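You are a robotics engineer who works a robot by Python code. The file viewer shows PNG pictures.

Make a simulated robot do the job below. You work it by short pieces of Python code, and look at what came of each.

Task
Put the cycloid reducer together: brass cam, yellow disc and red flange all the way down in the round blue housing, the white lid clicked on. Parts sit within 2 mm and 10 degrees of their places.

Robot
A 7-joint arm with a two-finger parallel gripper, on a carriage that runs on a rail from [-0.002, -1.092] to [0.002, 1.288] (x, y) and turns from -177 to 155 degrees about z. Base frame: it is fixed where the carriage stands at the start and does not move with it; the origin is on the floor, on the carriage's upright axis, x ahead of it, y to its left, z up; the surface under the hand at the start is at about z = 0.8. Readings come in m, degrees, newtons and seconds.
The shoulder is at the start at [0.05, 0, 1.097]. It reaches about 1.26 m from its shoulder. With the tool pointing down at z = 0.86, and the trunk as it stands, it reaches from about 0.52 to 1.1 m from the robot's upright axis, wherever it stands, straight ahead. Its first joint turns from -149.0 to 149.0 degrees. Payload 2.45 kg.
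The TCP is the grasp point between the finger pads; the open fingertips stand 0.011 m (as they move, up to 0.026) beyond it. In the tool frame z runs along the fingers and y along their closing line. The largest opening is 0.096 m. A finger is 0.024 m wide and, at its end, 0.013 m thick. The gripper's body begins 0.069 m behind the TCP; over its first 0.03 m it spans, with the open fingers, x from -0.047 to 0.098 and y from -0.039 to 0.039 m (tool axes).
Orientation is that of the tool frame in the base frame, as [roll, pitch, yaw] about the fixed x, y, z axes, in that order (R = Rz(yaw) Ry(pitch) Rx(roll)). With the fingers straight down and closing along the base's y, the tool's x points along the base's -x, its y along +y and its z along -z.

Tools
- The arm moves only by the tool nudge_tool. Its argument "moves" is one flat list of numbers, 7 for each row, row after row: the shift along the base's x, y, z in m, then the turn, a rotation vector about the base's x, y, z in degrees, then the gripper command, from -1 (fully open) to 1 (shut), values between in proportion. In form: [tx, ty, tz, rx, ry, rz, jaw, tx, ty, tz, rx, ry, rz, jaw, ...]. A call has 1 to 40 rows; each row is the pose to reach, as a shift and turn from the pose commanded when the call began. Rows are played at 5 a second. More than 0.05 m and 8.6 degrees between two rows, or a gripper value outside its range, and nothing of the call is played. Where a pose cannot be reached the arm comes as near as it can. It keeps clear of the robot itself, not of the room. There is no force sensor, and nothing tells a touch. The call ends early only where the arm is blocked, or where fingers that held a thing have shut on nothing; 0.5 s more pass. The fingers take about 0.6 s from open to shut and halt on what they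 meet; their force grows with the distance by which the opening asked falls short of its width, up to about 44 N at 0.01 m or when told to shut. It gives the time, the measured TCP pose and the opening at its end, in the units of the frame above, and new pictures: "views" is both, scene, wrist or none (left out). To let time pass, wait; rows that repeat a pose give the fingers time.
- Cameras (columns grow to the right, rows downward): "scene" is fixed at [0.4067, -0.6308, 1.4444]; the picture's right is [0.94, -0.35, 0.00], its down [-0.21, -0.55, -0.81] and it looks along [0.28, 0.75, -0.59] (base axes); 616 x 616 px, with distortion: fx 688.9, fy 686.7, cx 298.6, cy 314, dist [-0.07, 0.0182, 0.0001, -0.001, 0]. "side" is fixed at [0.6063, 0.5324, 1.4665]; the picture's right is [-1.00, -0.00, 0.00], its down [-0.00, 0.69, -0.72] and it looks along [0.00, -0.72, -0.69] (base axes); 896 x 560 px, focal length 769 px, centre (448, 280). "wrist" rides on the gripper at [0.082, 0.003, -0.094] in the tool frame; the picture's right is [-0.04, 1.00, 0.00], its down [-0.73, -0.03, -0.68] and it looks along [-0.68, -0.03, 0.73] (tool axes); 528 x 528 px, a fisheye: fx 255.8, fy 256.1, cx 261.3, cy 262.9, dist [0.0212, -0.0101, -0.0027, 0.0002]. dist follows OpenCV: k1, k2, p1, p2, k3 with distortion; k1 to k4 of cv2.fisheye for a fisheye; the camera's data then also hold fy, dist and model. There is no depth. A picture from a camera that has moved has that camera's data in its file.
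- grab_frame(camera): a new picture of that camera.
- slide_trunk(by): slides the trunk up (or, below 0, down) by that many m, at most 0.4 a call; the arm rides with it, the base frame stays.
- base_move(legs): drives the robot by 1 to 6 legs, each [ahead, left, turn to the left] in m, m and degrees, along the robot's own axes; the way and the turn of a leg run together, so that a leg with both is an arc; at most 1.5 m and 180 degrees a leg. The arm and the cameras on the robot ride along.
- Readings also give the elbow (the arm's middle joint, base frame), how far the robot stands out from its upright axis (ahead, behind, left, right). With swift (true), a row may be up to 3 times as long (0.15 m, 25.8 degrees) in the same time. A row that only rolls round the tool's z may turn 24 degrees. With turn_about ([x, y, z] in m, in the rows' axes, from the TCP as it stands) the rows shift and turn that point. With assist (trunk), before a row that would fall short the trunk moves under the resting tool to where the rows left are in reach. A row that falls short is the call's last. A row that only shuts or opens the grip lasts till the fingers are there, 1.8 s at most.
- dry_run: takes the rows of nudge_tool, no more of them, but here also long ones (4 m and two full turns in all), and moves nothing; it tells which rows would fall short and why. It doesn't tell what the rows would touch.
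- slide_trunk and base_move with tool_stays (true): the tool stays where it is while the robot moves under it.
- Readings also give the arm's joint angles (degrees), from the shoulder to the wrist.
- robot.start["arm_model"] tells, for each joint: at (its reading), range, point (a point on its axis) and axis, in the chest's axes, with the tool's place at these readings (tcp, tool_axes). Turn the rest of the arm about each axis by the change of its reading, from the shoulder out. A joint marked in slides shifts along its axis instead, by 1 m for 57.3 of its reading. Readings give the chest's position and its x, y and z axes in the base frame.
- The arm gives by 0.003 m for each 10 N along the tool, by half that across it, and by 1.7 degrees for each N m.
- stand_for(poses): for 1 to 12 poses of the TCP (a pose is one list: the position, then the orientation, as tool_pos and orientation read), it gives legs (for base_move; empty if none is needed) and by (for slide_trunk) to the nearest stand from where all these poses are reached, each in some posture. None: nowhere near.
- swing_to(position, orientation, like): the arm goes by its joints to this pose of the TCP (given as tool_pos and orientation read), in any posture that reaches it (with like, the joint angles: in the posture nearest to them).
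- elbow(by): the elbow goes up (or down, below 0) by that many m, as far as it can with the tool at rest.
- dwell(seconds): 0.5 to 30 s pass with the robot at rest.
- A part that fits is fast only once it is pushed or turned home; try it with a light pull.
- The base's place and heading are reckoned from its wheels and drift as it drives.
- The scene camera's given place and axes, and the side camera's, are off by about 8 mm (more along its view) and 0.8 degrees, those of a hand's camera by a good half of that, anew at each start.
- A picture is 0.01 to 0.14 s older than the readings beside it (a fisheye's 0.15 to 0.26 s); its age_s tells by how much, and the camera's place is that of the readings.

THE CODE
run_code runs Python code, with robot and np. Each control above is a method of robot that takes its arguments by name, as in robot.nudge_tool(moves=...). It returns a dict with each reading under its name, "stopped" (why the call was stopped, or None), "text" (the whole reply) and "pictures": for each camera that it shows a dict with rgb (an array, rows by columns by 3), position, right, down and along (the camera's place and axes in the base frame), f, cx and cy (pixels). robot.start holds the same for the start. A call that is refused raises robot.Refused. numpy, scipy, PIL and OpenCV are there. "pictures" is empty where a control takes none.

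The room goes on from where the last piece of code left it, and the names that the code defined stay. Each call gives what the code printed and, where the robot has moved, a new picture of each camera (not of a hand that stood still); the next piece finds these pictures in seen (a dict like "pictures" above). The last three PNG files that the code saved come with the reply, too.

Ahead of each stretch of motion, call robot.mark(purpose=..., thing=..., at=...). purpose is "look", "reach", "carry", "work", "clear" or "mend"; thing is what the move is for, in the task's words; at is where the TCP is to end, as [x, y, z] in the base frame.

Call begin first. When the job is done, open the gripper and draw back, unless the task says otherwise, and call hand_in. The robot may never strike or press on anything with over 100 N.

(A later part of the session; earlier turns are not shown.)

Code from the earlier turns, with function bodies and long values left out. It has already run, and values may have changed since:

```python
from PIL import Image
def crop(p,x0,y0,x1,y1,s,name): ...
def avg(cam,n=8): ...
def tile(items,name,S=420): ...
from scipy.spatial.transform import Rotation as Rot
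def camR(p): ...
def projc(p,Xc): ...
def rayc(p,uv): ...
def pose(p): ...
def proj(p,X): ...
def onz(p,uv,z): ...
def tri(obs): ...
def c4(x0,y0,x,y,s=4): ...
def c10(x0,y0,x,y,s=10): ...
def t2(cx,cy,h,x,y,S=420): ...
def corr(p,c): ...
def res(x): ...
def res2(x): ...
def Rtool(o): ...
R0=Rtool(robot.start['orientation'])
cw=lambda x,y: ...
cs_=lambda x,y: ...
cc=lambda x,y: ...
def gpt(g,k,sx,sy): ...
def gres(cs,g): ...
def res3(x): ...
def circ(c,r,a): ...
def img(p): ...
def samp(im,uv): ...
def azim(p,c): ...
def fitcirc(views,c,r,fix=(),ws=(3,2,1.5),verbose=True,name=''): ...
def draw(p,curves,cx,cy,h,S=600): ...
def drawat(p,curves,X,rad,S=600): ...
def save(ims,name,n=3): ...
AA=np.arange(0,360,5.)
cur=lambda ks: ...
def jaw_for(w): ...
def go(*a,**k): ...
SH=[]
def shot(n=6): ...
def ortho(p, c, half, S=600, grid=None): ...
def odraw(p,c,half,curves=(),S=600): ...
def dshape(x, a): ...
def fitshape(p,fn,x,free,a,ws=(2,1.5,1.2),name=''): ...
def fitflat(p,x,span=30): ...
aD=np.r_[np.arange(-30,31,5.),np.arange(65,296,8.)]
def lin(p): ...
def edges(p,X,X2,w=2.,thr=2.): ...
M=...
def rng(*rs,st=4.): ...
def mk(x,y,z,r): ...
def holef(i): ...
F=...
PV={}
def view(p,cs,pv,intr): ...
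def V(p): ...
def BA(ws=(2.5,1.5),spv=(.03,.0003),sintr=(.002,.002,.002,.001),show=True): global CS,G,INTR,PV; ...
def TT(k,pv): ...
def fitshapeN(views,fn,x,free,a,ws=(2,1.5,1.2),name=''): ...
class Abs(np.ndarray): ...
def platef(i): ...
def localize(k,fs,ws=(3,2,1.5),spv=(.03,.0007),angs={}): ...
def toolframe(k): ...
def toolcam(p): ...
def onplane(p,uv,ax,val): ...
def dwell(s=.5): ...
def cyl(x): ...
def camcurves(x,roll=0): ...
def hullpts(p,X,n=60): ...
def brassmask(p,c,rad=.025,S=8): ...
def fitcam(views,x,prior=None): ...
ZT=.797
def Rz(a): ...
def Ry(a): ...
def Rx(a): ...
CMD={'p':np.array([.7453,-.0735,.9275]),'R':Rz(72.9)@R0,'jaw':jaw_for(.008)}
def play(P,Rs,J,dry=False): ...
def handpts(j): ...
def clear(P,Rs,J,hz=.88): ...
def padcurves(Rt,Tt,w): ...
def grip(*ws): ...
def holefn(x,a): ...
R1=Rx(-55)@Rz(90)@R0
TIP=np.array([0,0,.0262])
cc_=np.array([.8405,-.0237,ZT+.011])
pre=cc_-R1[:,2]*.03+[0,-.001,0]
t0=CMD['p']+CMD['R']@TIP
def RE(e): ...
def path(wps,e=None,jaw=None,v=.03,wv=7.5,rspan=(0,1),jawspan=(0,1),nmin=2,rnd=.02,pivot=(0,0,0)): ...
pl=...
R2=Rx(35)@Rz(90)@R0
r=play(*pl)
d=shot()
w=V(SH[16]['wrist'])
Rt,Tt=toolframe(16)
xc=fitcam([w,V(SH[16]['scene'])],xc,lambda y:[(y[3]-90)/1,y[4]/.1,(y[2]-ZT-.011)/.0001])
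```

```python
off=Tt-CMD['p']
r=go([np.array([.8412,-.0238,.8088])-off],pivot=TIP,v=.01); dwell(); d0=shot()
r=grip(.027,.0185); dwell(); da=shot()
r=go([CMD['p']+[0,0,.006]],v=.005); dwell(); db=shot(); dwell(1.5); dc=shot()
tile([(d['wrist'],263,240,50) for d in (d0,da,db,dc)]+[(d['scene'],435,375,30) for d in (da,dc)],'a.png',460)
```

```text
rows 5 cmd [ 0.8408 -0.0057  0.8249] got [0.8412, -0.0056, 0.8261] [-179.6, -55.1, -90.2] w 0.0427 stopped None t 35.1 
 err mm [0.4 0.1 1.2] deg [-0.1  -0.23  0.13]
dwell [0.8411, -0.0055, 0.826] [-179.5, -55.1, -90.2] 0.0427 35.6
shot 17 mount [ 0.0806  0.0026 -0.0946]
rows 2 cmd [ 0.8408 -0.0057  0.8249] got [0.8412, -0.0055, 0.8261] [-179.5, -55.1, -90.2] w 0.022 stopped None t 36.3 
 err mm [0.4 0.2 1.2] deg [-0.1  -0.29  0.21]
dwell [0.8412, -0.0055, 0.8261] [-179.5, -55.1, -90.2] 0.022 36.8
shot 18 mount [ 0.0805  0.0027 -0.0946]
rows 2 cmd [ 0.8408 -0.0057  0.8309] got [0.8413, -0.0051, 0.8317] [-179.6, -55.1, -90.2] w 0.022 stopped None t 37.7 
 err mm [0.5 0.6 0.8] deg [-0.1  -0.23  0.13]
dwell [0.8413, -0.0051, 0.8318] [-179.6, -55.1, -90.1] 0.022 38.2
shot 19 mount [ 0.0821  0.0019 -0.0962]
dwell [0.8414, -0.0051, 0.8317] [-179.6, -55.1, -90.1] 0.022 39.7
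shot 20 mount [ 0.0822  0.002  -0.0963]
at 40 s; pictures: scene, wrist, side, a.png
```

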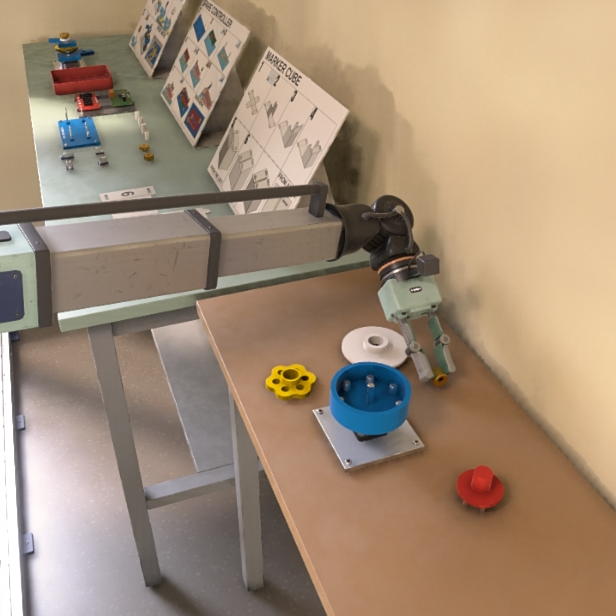

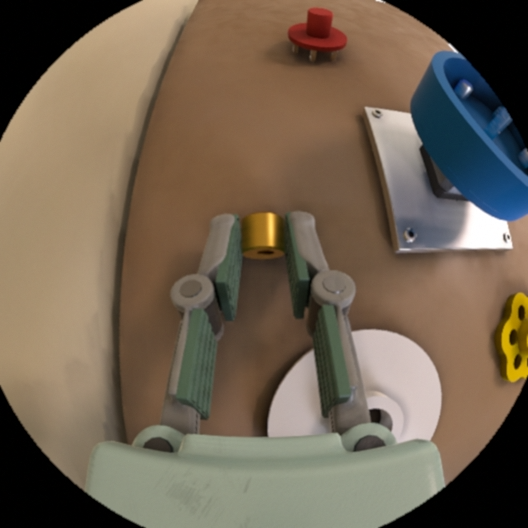

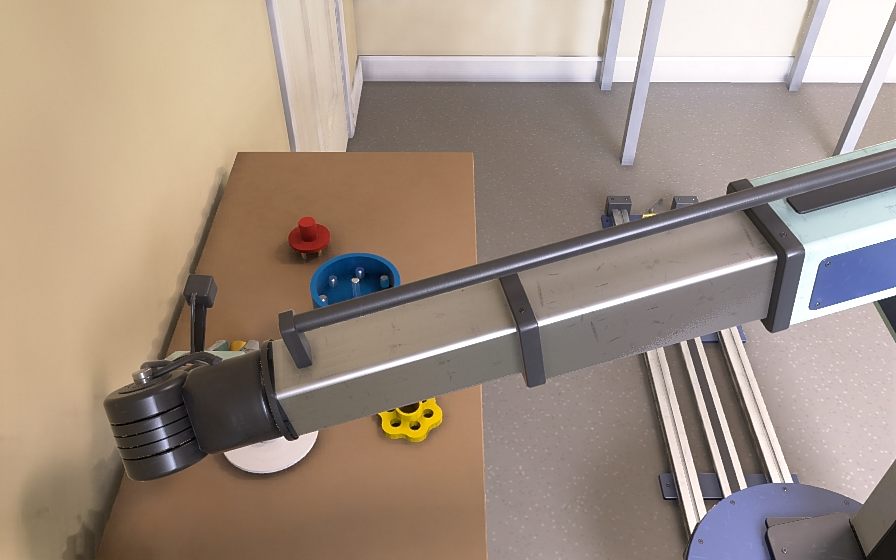

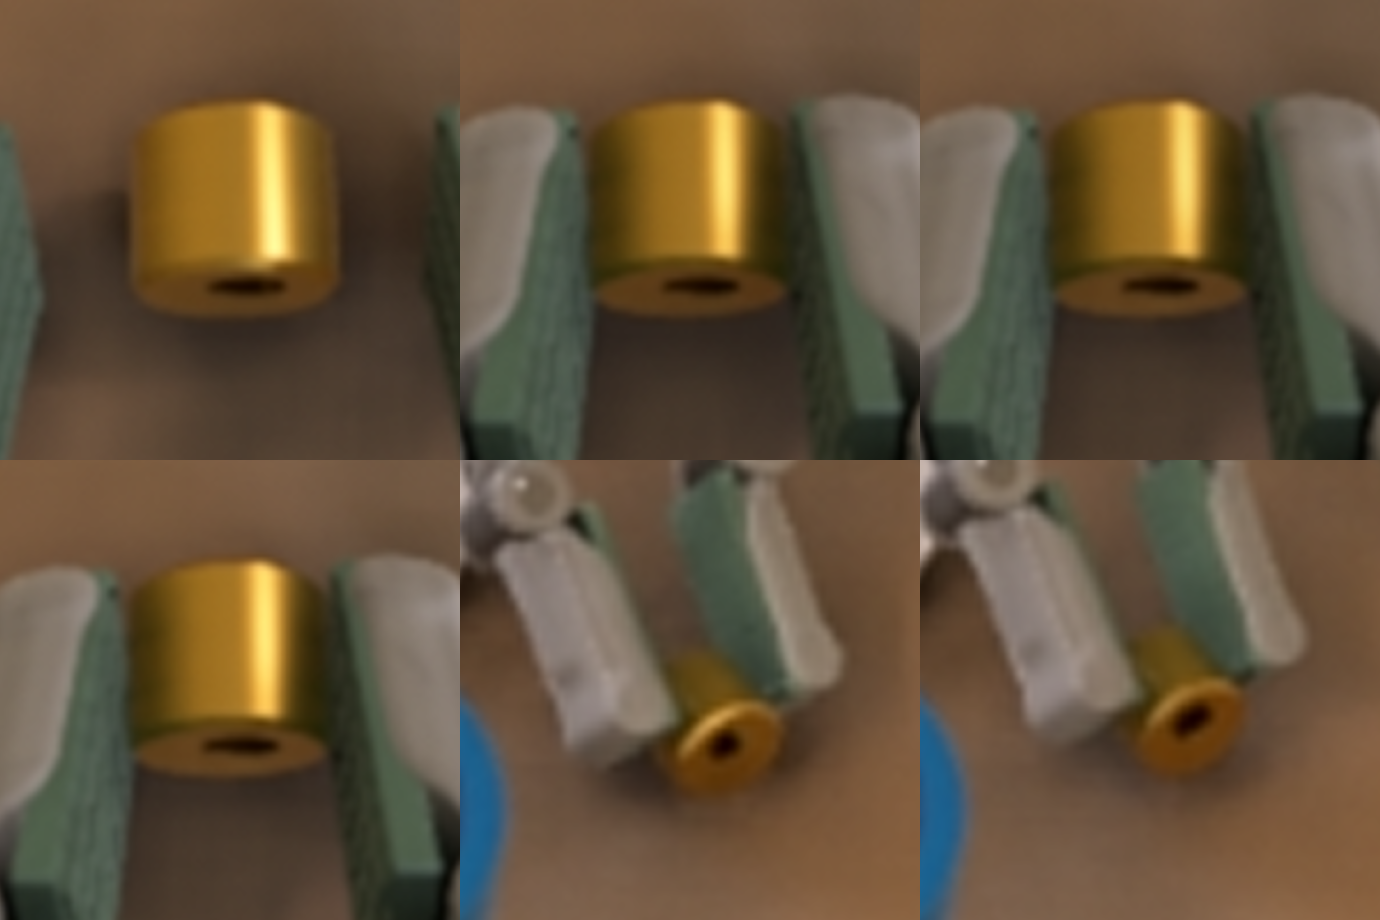

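```python
def topfn(x,a):
    c,u,s,t=cyl(x); a=np.radians(np.asarray(a))[:,None]; return c+u*.009+.0102*(np.cos(a)*s+np.sin(a)*t)
def prof(d,x0=255,x1=271):
    im=(img(d['wrist'])[200:275,x0:x1]/255)**2.2; p=im.mean(1); g=np.linalg.norm(np.gradient(p,axis=0),axis=1); out=[]
    for a,b in((5,20),(54,70)):
        i=a+g[a:b].argmax(); out.append(200+i+.5*(g[i-1]-g[i+1])/(g[i-1]-2*g[i]+g[i+1]))
    return np.round(out,2)
print([prof(d) for d in (d0,da,db,dc)])
t0=CMD['p']+CMD['R']@TIP
pl=path([t0+[0,.002,.004],[.841,-.021,.8185],[.841,-.020,.812]],e=[35,0,90],pivot=TIP,wv=8.3,rnd=.004)
assert clear(*pl)>.003
robot.mark(purpose='mend',thing='brass cam',at=[float(v) for v in pl[0][-1]])
r=play(*pl); dwell(); d=shot(); k=len(SH)-1; print(prof(d))
w=V(d['wrist'])
Image.fromarray(draw(w,[F[f][0](M,np.arange(-55,56,3.)) for f in('pl+x','pl+y','pl-ye')]+[F[f][0](M,AA) for f in ('lid','lidh','fp','ft','rimo','rimi','shaft','di')],300,240,230,1100)).save('a.png')
tile([(d['wrist'],263,240,50),(d['scene'],435,375,30),(d['side'],238,352,35)],'b.png',460)
```

```text
[array([212.81, 254.11]), array([212.59, 253.93]), array([212.63, 253.99]), array([212.61, 253.99])]
{'wall': 53.0, 'bench': 8.3, 'housing': 41.7, 'flange': 9.7, 'lid': 15.1, 'disc': 116.3}
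rows 15 cmd [ 0.841  -0.035   0.8335] got [0.842, -0.0342, 0.8351] [-179.9, 34.6, -90.0] w 0.022 stopped None t 43.0 
 err mm [1.  0.8 1.6] deg [-0.4  -0.08 -0.06]
dwell [0.8417, -0.0341, 0.8335] [-180.0, 34.6, -90.0] 0.022 43.5
shot 21 mount [ 0.08    0.0023 -0.0939]
[212.58 253.95]
at 44 s; pictures: scene, wrist, side, a.png, b.png
```

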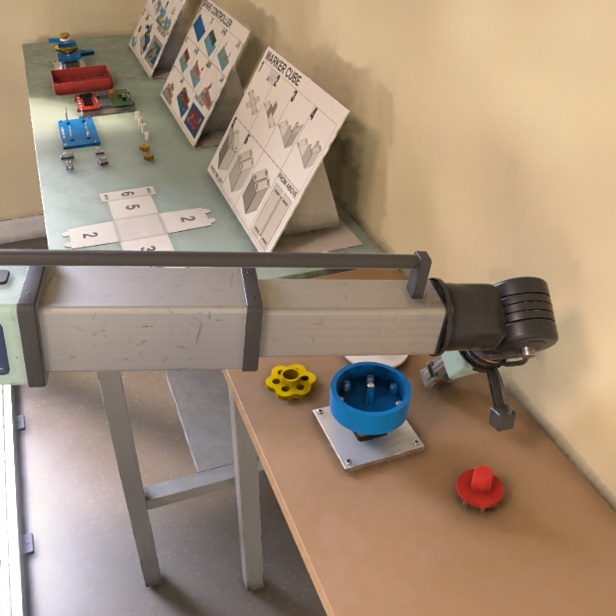

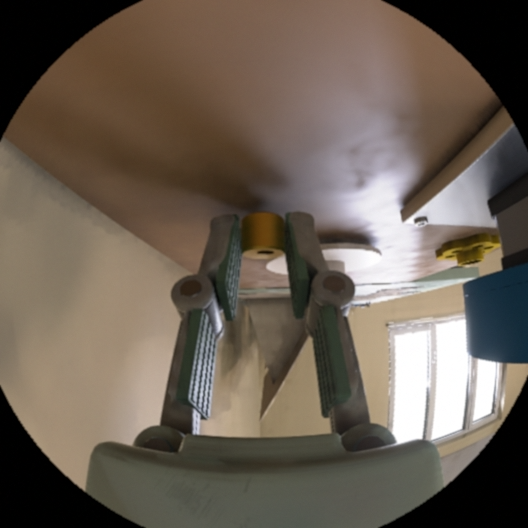

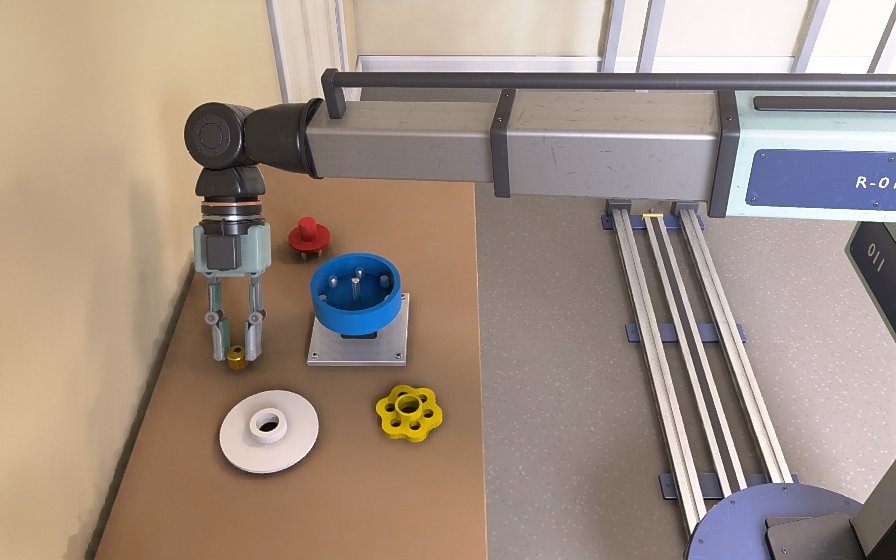

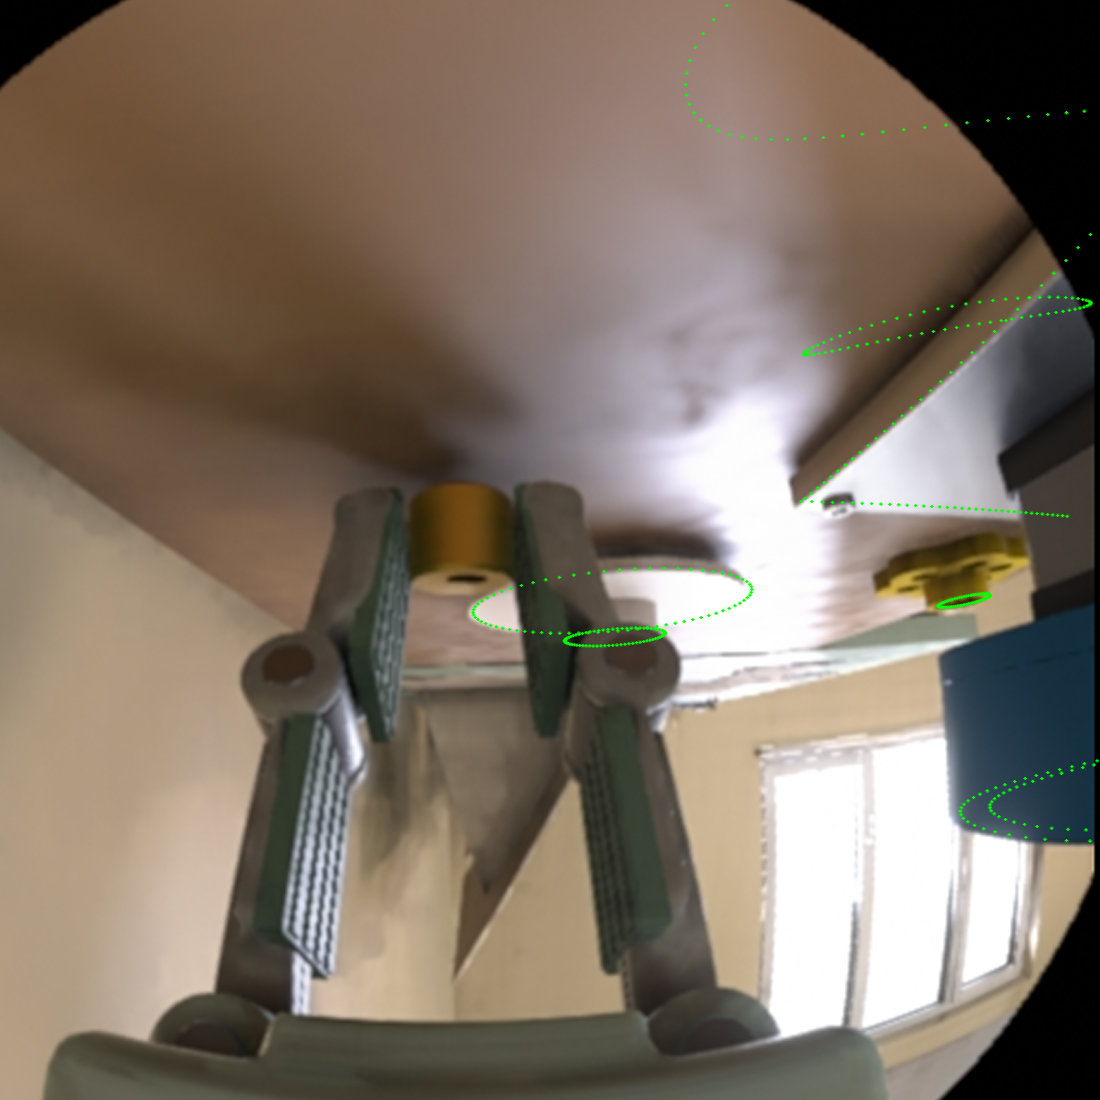

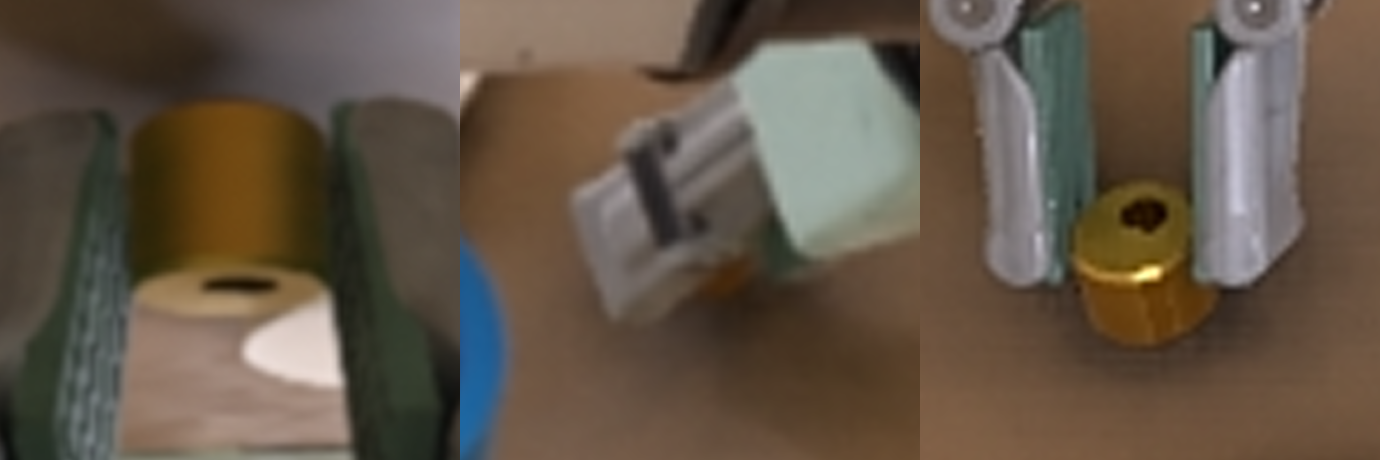

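```python
s_=V(d['side']); print(onplane(s_,t2(238,352,35,1143,215,460),2,.821))
F['pl+x21']=(platef(0),np.arange(-20,53,3.).view(Abs))
PV[21]=np.r_[0,0,0,.002,0,0]
localize(21,['pl+x21','pl+ye','lid','di'],ws=(3,2,1.5),spv=(.2,.002)); Rt,Tt=toolframe(21); print('off',Tt-CMD['p'],'tip',Tt+Rt@TIP)
dz=float(np.clip((Tt+Rt@TIP)[2]-.0003-(ZT+.009),.004,.008))+.0003; print(dz)
p=CMD['p'].copy()
r=play([p-[0,0,dz*.5],p-[0,0,dz*.85],p-[0,0,dz],p-[0,0,dz],p-[0,0,dz]],[CMD['R']]*5,[CMD['jaw']]*4+[jaw_for(.042)])
t0=CMD['p']+CMD['R']@TIP
pl=path([t0+[0,0,.004],t0+[0,0,.006]],e=[0,0,152],pivot=TIP,wv=8.3,rspan=(.1,1))
print(pl[0][:3]+pl[1][:3]@TIP); clear(*pl); play(*pl,dry=True)
d=shot(); tile([(d['wrist'],263,240,50),(d['scene'],435,375,30),(d['side'],238,352,35)],'b.png',460)
```

```text
[[ 0.8406 -0.0204  0.821 ]]
pv 21 [-0.005 -0.039  0.231] [ 0.2  -1.5  -0.37] n 88 med 0.2
off [ 0.0023  0.0011 -0.0012] tip [ 0.8433 -0.019   0.8107]
0.004737558196084379
rows 5 cmd [ 0.841  -0.035   0.8287] got [0.8427, -0.0346, 0.8288] [-180.0, 34.6, -90.0] w 0.0421 stopped None t 45.0 
 err mm [1.7 0.4 0.1] deg [-0.4 -0.   0. ]
[[ 0.841  -0.02    0.8074]
 [ 0.841  -0.02    0.8076]
 [ 0.841  -0.02    0.8081]]
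{'wall': -5.6, 'bench': 3.2, 'housing': 36.9, 'flange': 9.7, 'lid': 30.5, 'disc': 118.6}
every row is in reach
shot 22 mount [ 0.0802  0.0028 -0.0937]
at 45 s; pictures: scene, wrist, side, b.png
```

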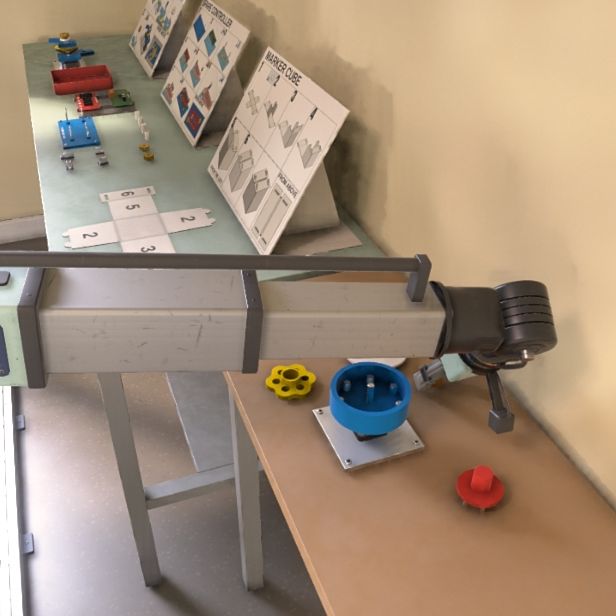

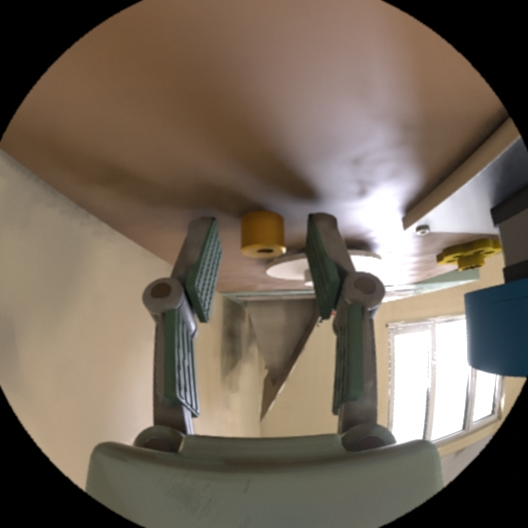

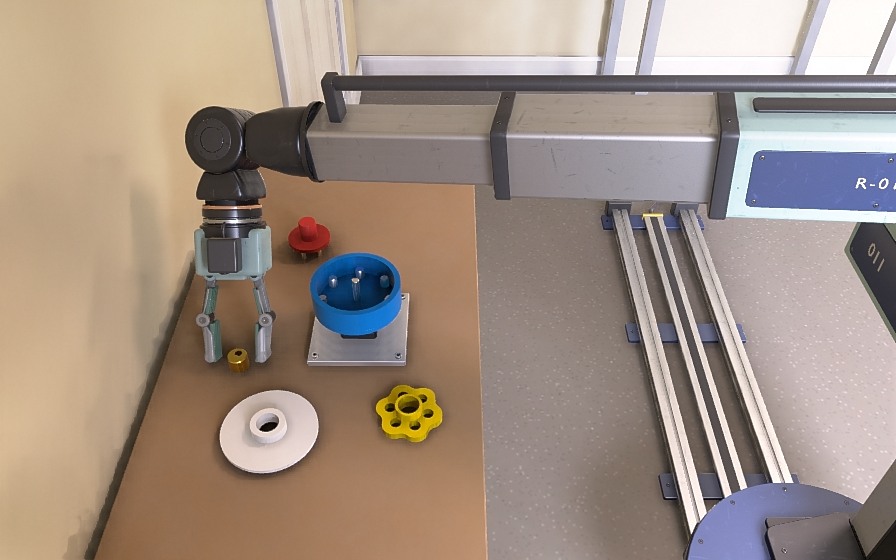

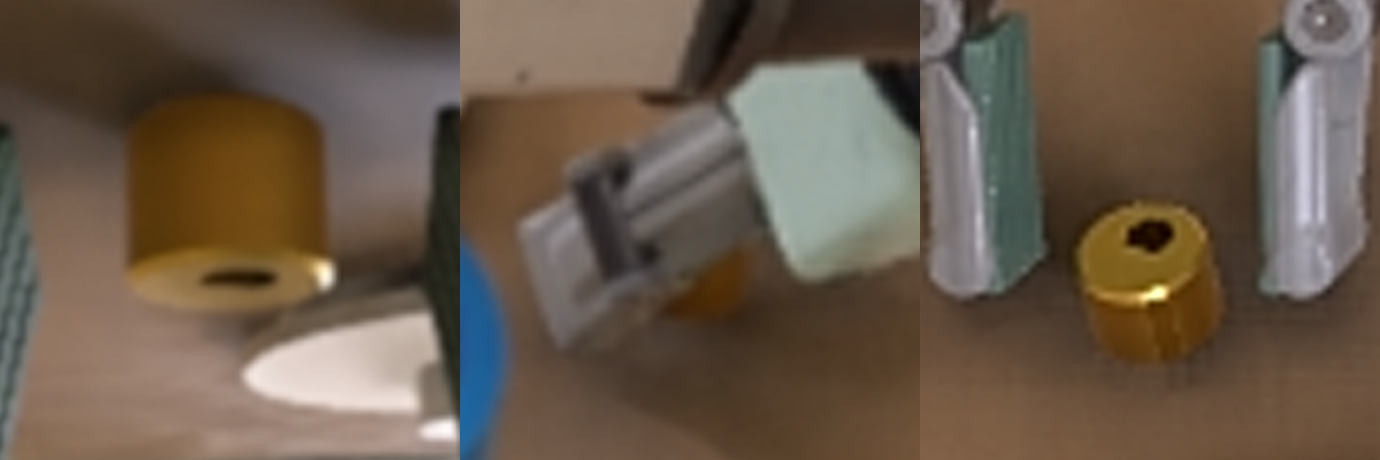

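```python
pl=path([t0+[.0005,0,.004],t0+[.001,0,.002]],e=[0,0,118],pivot=TIP,wv=8.3,rspan=(.1,1),rnd=.001)
assert clear(*pl)>.003
robot.mark(purpose='mend',thing='brass cam',at=[.842,-.02,.828])
r=play(*pl); dwell(); d=shot(); k=len(SH)-1; w=V(d['wrist'])
Image.fromarray(draw(w,[F[f][0](M,np.arange(-55,56,3.)) for f in('pl+x','pl+y','pl-ye')]+[F[f][0](M,AA) for f in ('lid','lidh','rimo','rimi','shaft','di')],300,240,230,1100)).save('a.png')
```

```text
{'wall': 32.6, 'bench': 3.7, 'housing': 38.8, 'flange': 9.7, 'lid': 36.1, 'disc': 117.5}
rows 9 cmd [ 0.842  -0.02    0.8355] got [0.8417, -0.0195, 0.8371] [179.9, -0.2, -62.1] w 0.0421 stopped None t 47.3 
 err mm [-0.3  0.5  1.6] deg [-0.22 -0.01 -0.1 ]
dwell [0.8419, -0.0198, 0.8371] [179.9, 0.0, -62.2] 0.0421 47.8
shot 23 mount [ 0.0821  0.0001 -0.0941]
at 48 s; pictures: scene, wrist, side, a.png
```

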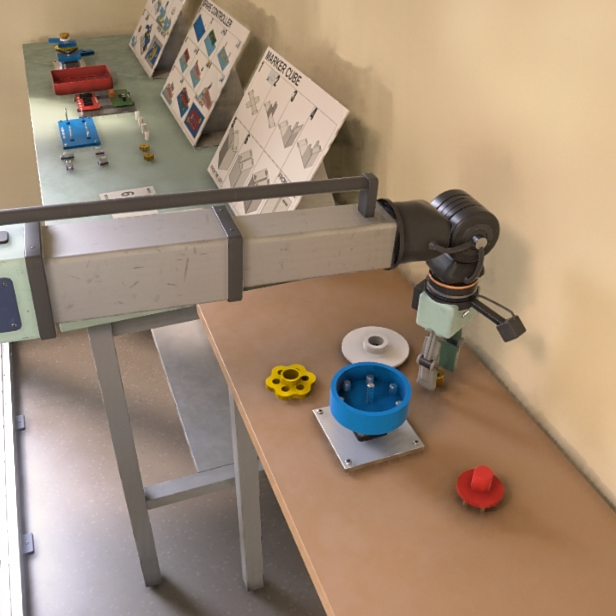

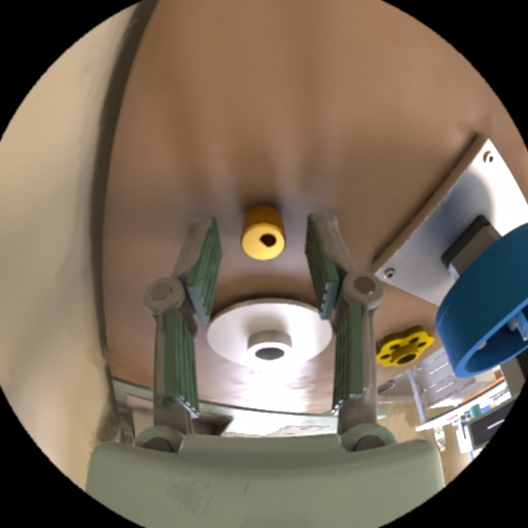

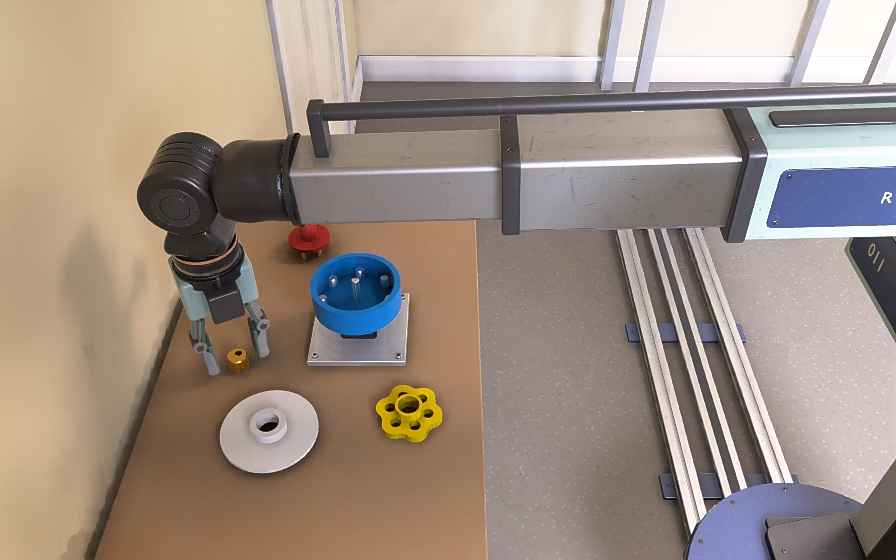

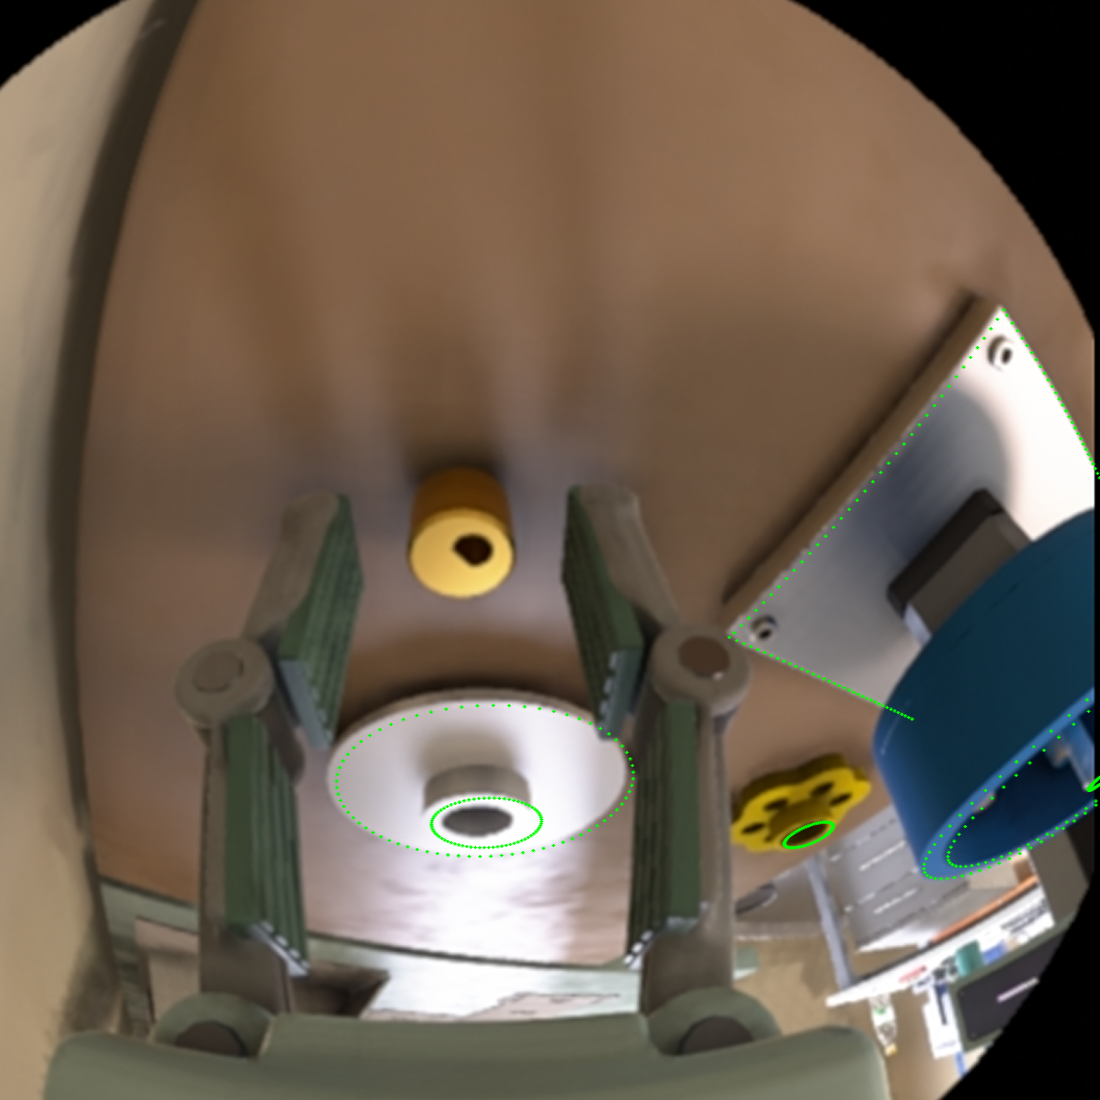

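```python
PV[23]=np.r_[0,0,0,-.002,0,0]
localize(23,['pl+x','pl+ye','pl-ye','lid','lidi','di'],ws=(4,3,2,1.5),spv=(.2,.003)); Rt,Tt=toolframe(23); w=V(SH[23]['wrist']); off=Tt-CMD['p']; print('off',off,np.degrees(Rot.from_matrix(Rt@CMD['R'].T).as_rotvec()))
h0=onz(w,(267.5,240),.815)[0]
xh=fitshapeN([w],dshape,[*h0,.0042,.0031,62],[0,1,3,4,5],aD,name='hole'); fitshapeN([V(SH[23]['side'])],dshape,xh,[0,1],aD,name='hole side')
xo=fitcirc([(w,(0,360))],[xh[0]+.0035*np.cos(np.radians(xh[5])),xh[1]+.0035*np.sin(np.radians(xh[5])),.815],.0105,fix=(2,),name='outer'); print(np.degrees(np.arctan2(xo[1]-xh[1],xo[0]-xh[0])),np.hypot(*(xo[:2]-xh[:2])))
save([odraw(w,xh,.018,[dshape(xh,AA),circ(xo,xo[3],AA)])],'a.png')
tgt=np.array([xo[0],xo[1],ZT+.0045+.0262])-off; print(tgt-CMD['p']); assert np.linalg.norm(tgt-CMD['p'])<.012
r=go([tgt],v=.005); r=grip(.027,.018); dwell(); d=shot(); k=len(SH)-1
def guess(k,k0):
    # start from the last located hand pose, moved by the commanded change
    Ra,Ta=toolframe(k0); ca,cb=SH[k0]['cmd'],SH[k]['cmd']; PV[k]=np.zeros(6); Rb,Tb=toolframe(k); PV[k]=np.r_[0,0,0,Ta+cb['p']-ca['p']-Tb]
guess(k,23); localize(k,['pl+x','pl+ye','pl-ye','lid','lidi','di'],ws=(3,2,1.5),spv=(.2,.003)); Rt,Tt=toolframe(k); w=V(d['wrist']); print('off',Tt-CMD['p'])
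xh2=fitshapeN([w],dshape,xh,[0,1,3,4,5],aD,name='hole'); print('hole in tool',Rt.T@(xh2[:3]-Tt))
save([odraw(w,xh,.018,[dshape(xh2,AA)]),drawat(w,[],xh[:3],.04)],'b.png')
```

```text
pv 23 [ 0.297 -0.029  0.073] [-2.92 -0.54  0.05] n 162 med 0.15
off [0.0007 0.0002 0.0001] [ 0.1888  0.0061 -0.0622]
hole [0.84092, -0.02128, 0.815, 0.00424, 0.0031, 67.18823] n 42 med 0.04
hole side [0.84089, -0.02091, 0.815, 0.00424, 0.0031, 67.18823] n 42 med 0.14
outer [842.01 -18.51 815.     9.91] n 90 med 0.08
68.53767008442136 0.0029767646370781452
[-0.0007  0.0013 -0.0079]
rows 3 cmd [ 0.8413 -0.0187  0.8276] got [0.8424, -0.0193, 0.8276] [179.9, 0.0, -62.2] w 0.0421 stopped None t 48.7 
 err mm [ 1.1 -0.6  0. ] deg [-0.05  0.09 -0.2 ]
rows 2 cmd [ 0.8413 -0.0187  0.8276] got [0.8424, -0.0193, 0.8276] [179.9, 0.0, -62.2] w 0.022 stopped None t 49.8 
 err mm [ 1.1 -0.6  0. ] deg [-0.05  0.09 -0.2 ]
dwell [0.8424, -0.0193, 0.8276] [179.9, 0.0, -62.2] 0.022 50.3
shot 24 mount [ 0.0809  0.0013 -0.0961]
pv 24 [ 0.296 -0.134 -0.03 ] [-1.86 -0.1  -1.14] n 151 med 0.19
off [ 0.0011  0.0003 -0.0006]
hole [0.84149, -0.02102, 0.815, 0.00419, 0.00311, 67.52512] n 42 med 0.09
hole in tool [0.0019 0.0021 0.012 ]
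at 50 s; pictures: scene, wrist, side, a.png, b.png
```

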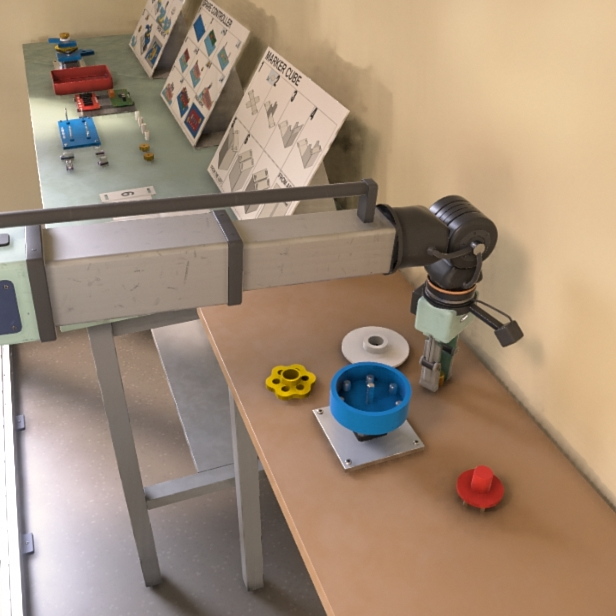

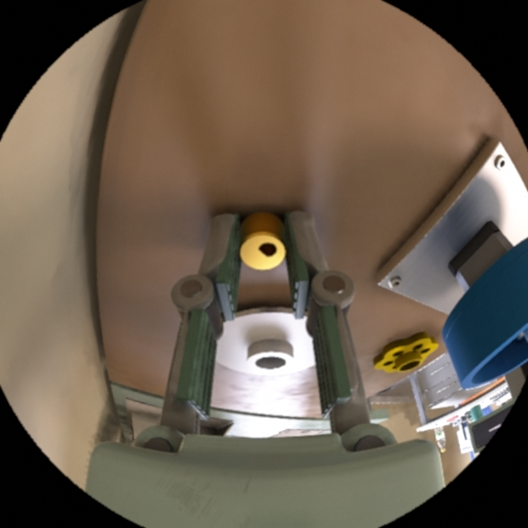

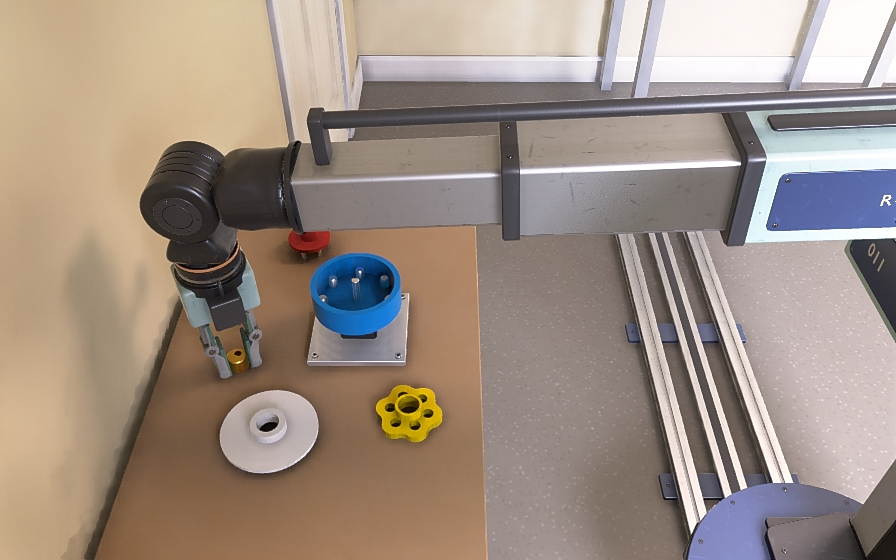

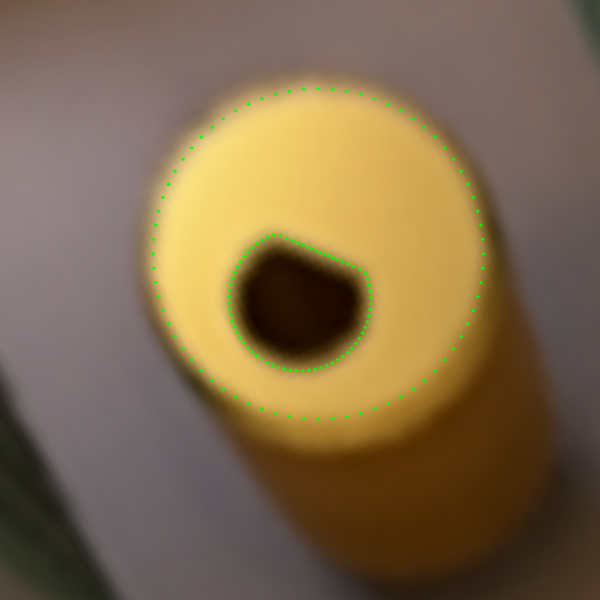

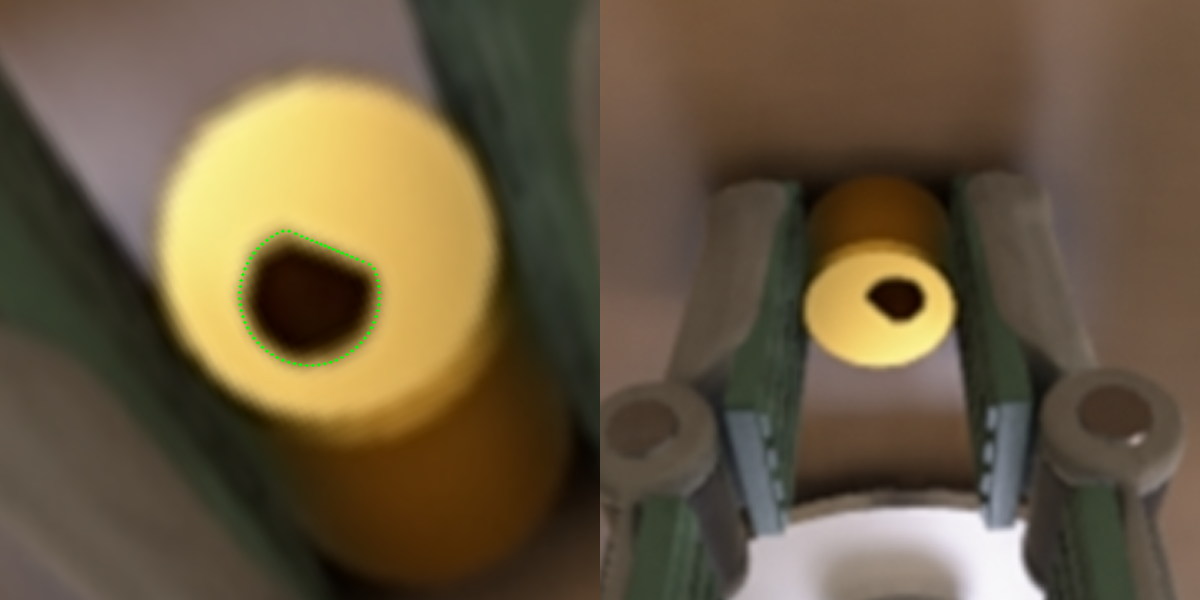

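```python
HT=Rt.T@(xh2[:3]-Tt); Rhold=Rt.copy(); Thold=Tt.copy()
def inhand(d,x0,fn=dshape,free=[0,1,3,4,5],a=aD,name='in hand'):
    q=toolcam(d['wrist']); q['C']=Thold+Rhold@q['C']; q['R']=Rhold@q['R']; return fitshapeN([q],fn,x0,free,a,name=name)
robot.mark(purpose='carry',thing='brass cam',at=[.710,-.0755,.881])
p=CMD['p'].copy(); pl=path([p+[0,0,.008],p+[-.025,-.025,.016]],e=[0,0,35],rspan=(.1,1),wv=12); assert clear(*pl)>.004
r=play(*pl); d=shot(); inhand(SH[24],xh2); inhand(d,xh2)
tile([(SH[24]['wrist'],263,240,50),(d['wrist'],263,240,50)],'a.png',460)
```

```text
{'wall': 33.3, 'bench': 5.5, 'housing': 28.4, 'flange': 65.6, 'lid': 40.1, 'disc': 107.0}
Traceback (most recent call last):
  File "code37", line 7, in <module>
    r=play(*pl); d=shot(); inhand(SH[24],xh2); inhand(d,xh2)
  File "code21", line 13, in play
    r=robot.nudge_tool(moves=rows,views='none')
Refused: row 3 steps farther than a row can; nothing moved
at 50 s; pictures: scene, wrist, side
```

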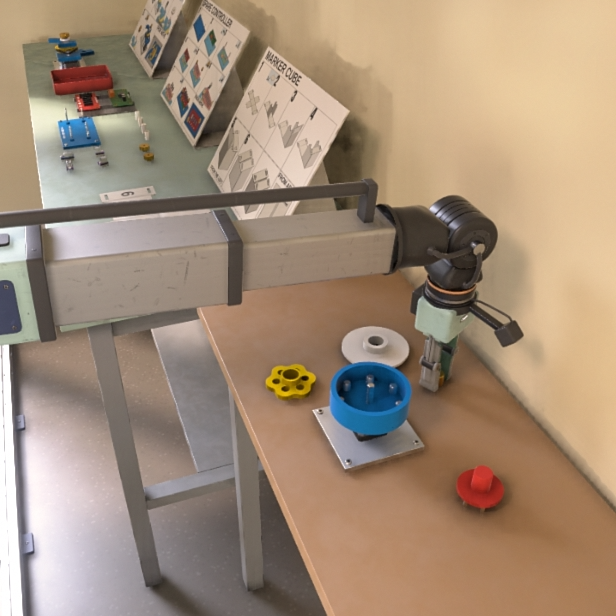

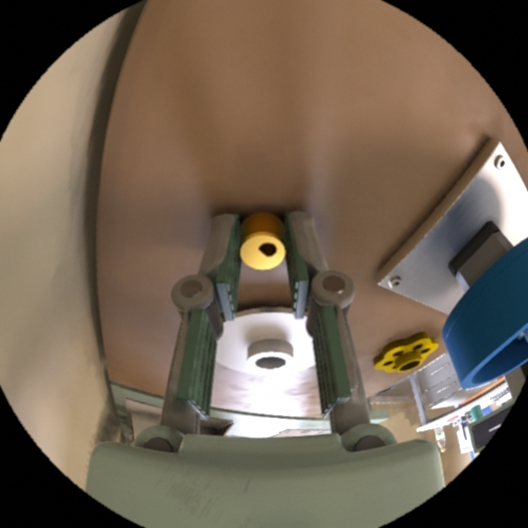

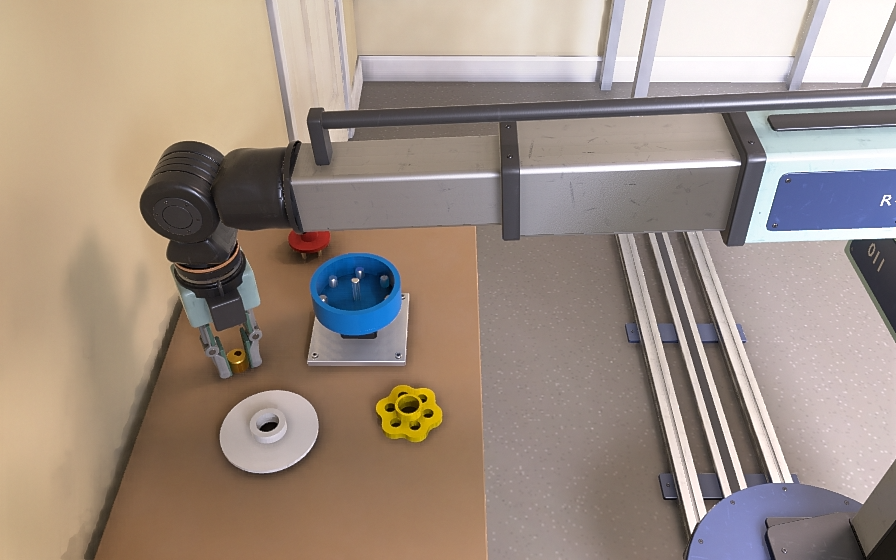

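```python
pl=path([p+[0,0,.008],p+[-.025,-.025,.016]],e=[0,0,35],rspan=(.1,1),wv=8.4); assert clear(*pl)>.004
r=play(*pl); d=shot(); inhand(SH[24],xh2); inhand(d,xh2)
tile([(SH[24]['wrist'],263,240,50),(d['wrist'],263,240,50)],'a.png',460)
```

```text
{'wall': 33.3, 'bench': 5.1, 'housing': 28.3, 'flange': 65.1, 'lid': 40.1, 'disc': 107.0}
rows 15 cmd [ 0.8163 -0.0437  0.8436] got [0.8173, -0.0426, 0.8443] [-180.0, 0.1, -145.1] w 0.022 stopped None t 53.7 
 err mm [1.  1.1 0.7] deg [ 0.06 -0.08 -0.1 ]
shot 25 mount [ 0.0813  0.0039 -0.0954]
in hand [0.84149, -0.02102, 0.815, 0.00419, 0.00311, 67.49538] n 42 med 0.09
in hand [0.84151, -0.02102, 0.815, 0.00421, 0.00313, 66.57691] n 42 med 0.08
at 54 s; pictures: scene, wrist, side, a.png
```

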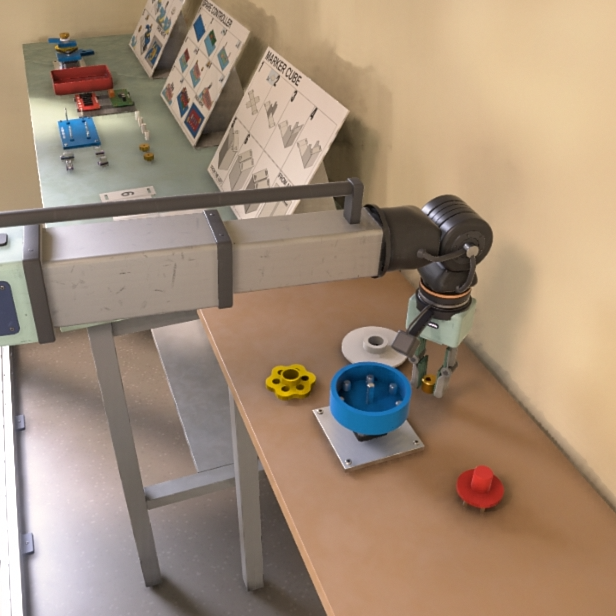

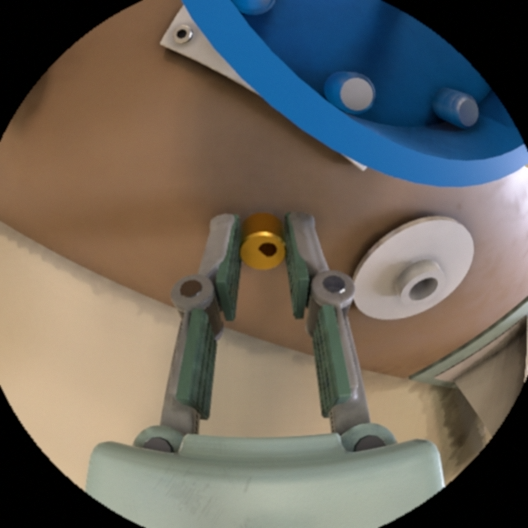

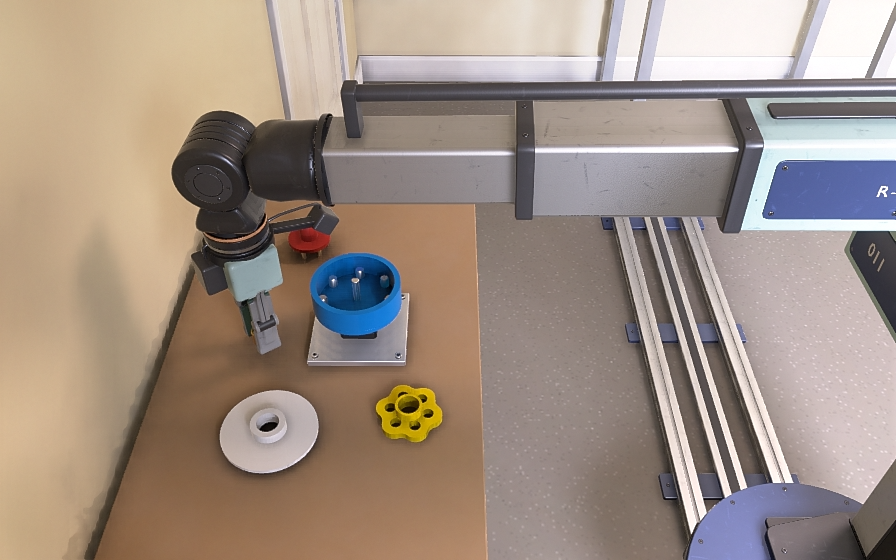

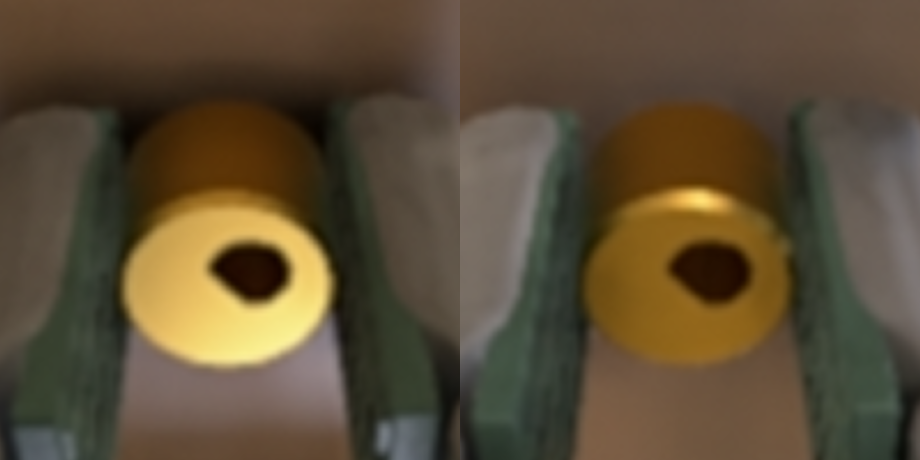

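```python
HB=HT+Rhold.T@[0,0,-.018]; H=np.array([M['hx'],M['hy'],0]); off=np.array([.0005,.0007,-.0003])
b0=CMD['p']+CMD['R']@HB
pl=path([[b0[0]-.006,b0[1]-.004,.897],H+[0,0,.896]-off,H+[0,0,.885]-off],e=[0,0,-39.8],rspan=(0,.92),wv=8.2,pivot=HB,rnd=.035,v=.022); assert clear(*pl,hz=.876)>.006
r=play(*pl); dwell(); d=shot(); k=len(SH)-1; xi=inhand(d,xh2)
F['rimiH']=(F['rimi'][0],rng((-130,131),st=3)); F['rimoH']=(F['rimo'][0],rng((-135,136),st=3))
guess(k,24); localize(k,['rimiH','rimoH'],ws=(5,3,2,1.5),spv=(.15,.003)); Rt,Tt=toolframe(k); w=V(d['wrist']); print('off',Tt-CMD['p'],np.degrees(Rot.from_matrix(Rt@CMD['R'].T).as_rotvec()))
print('hole bottom - shaft',Tt+Rt@HB-H,'top',Tt+Rt@HT-H)
Image.fromarray(draw(w,[platef(i)(M,np.arange(-55,56,3.)) for i in range(4)]+[F[f][0](M,AA) for f in ('lid','lidh','rimo','rimi','shaft','di','fp','ft')],264,240,230,1200)).save('a.png')
save([drawat(V(d[c]),[],H+[0,0,.885],.04,600) for c in('side','scene')],'b.png')
```

```text
{'wall': 56.6, 'bench': 23.0, 'housing': 13.3, 'flange': 82.7, 'lid': 46.0, 'disc': 83.9}
rows 14 cmd [ 0.71   -0.0764  0.9153] got [0.7106, -0.0751, 0.9165] [-179.6, -0.3, 140.2] w 0.022 stopped None t 56.9 
 err mm [0.6 1.3 1.2] deg [-0.12  0.49  0.  ]
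dwell [0.7106, -0.0752, 0.9167] [-179.6, -0.3, 140.2] 0.022 57.4
shot 26 mount [ 0.0817  0.0038 -0.0942]
in hand [0.84151, -0.021, 0.815, 0.00421, 0.00313, 66.66915] n 42 med 0.08
pv 26 [-0.013  0.023 -0.   ] [ 0.68 -0.2  -0.02] n 175 med 0.11
off [0.0006 0.0013 0.0001] [-0.1705  0.5353 -0.0524]
hole bottom - shaft [-0.0002  0.0006  0.8854] top [0.     0.0005 0.9034]
at 57 s; pictures: scene, wrist, side, a.png, b.png
```

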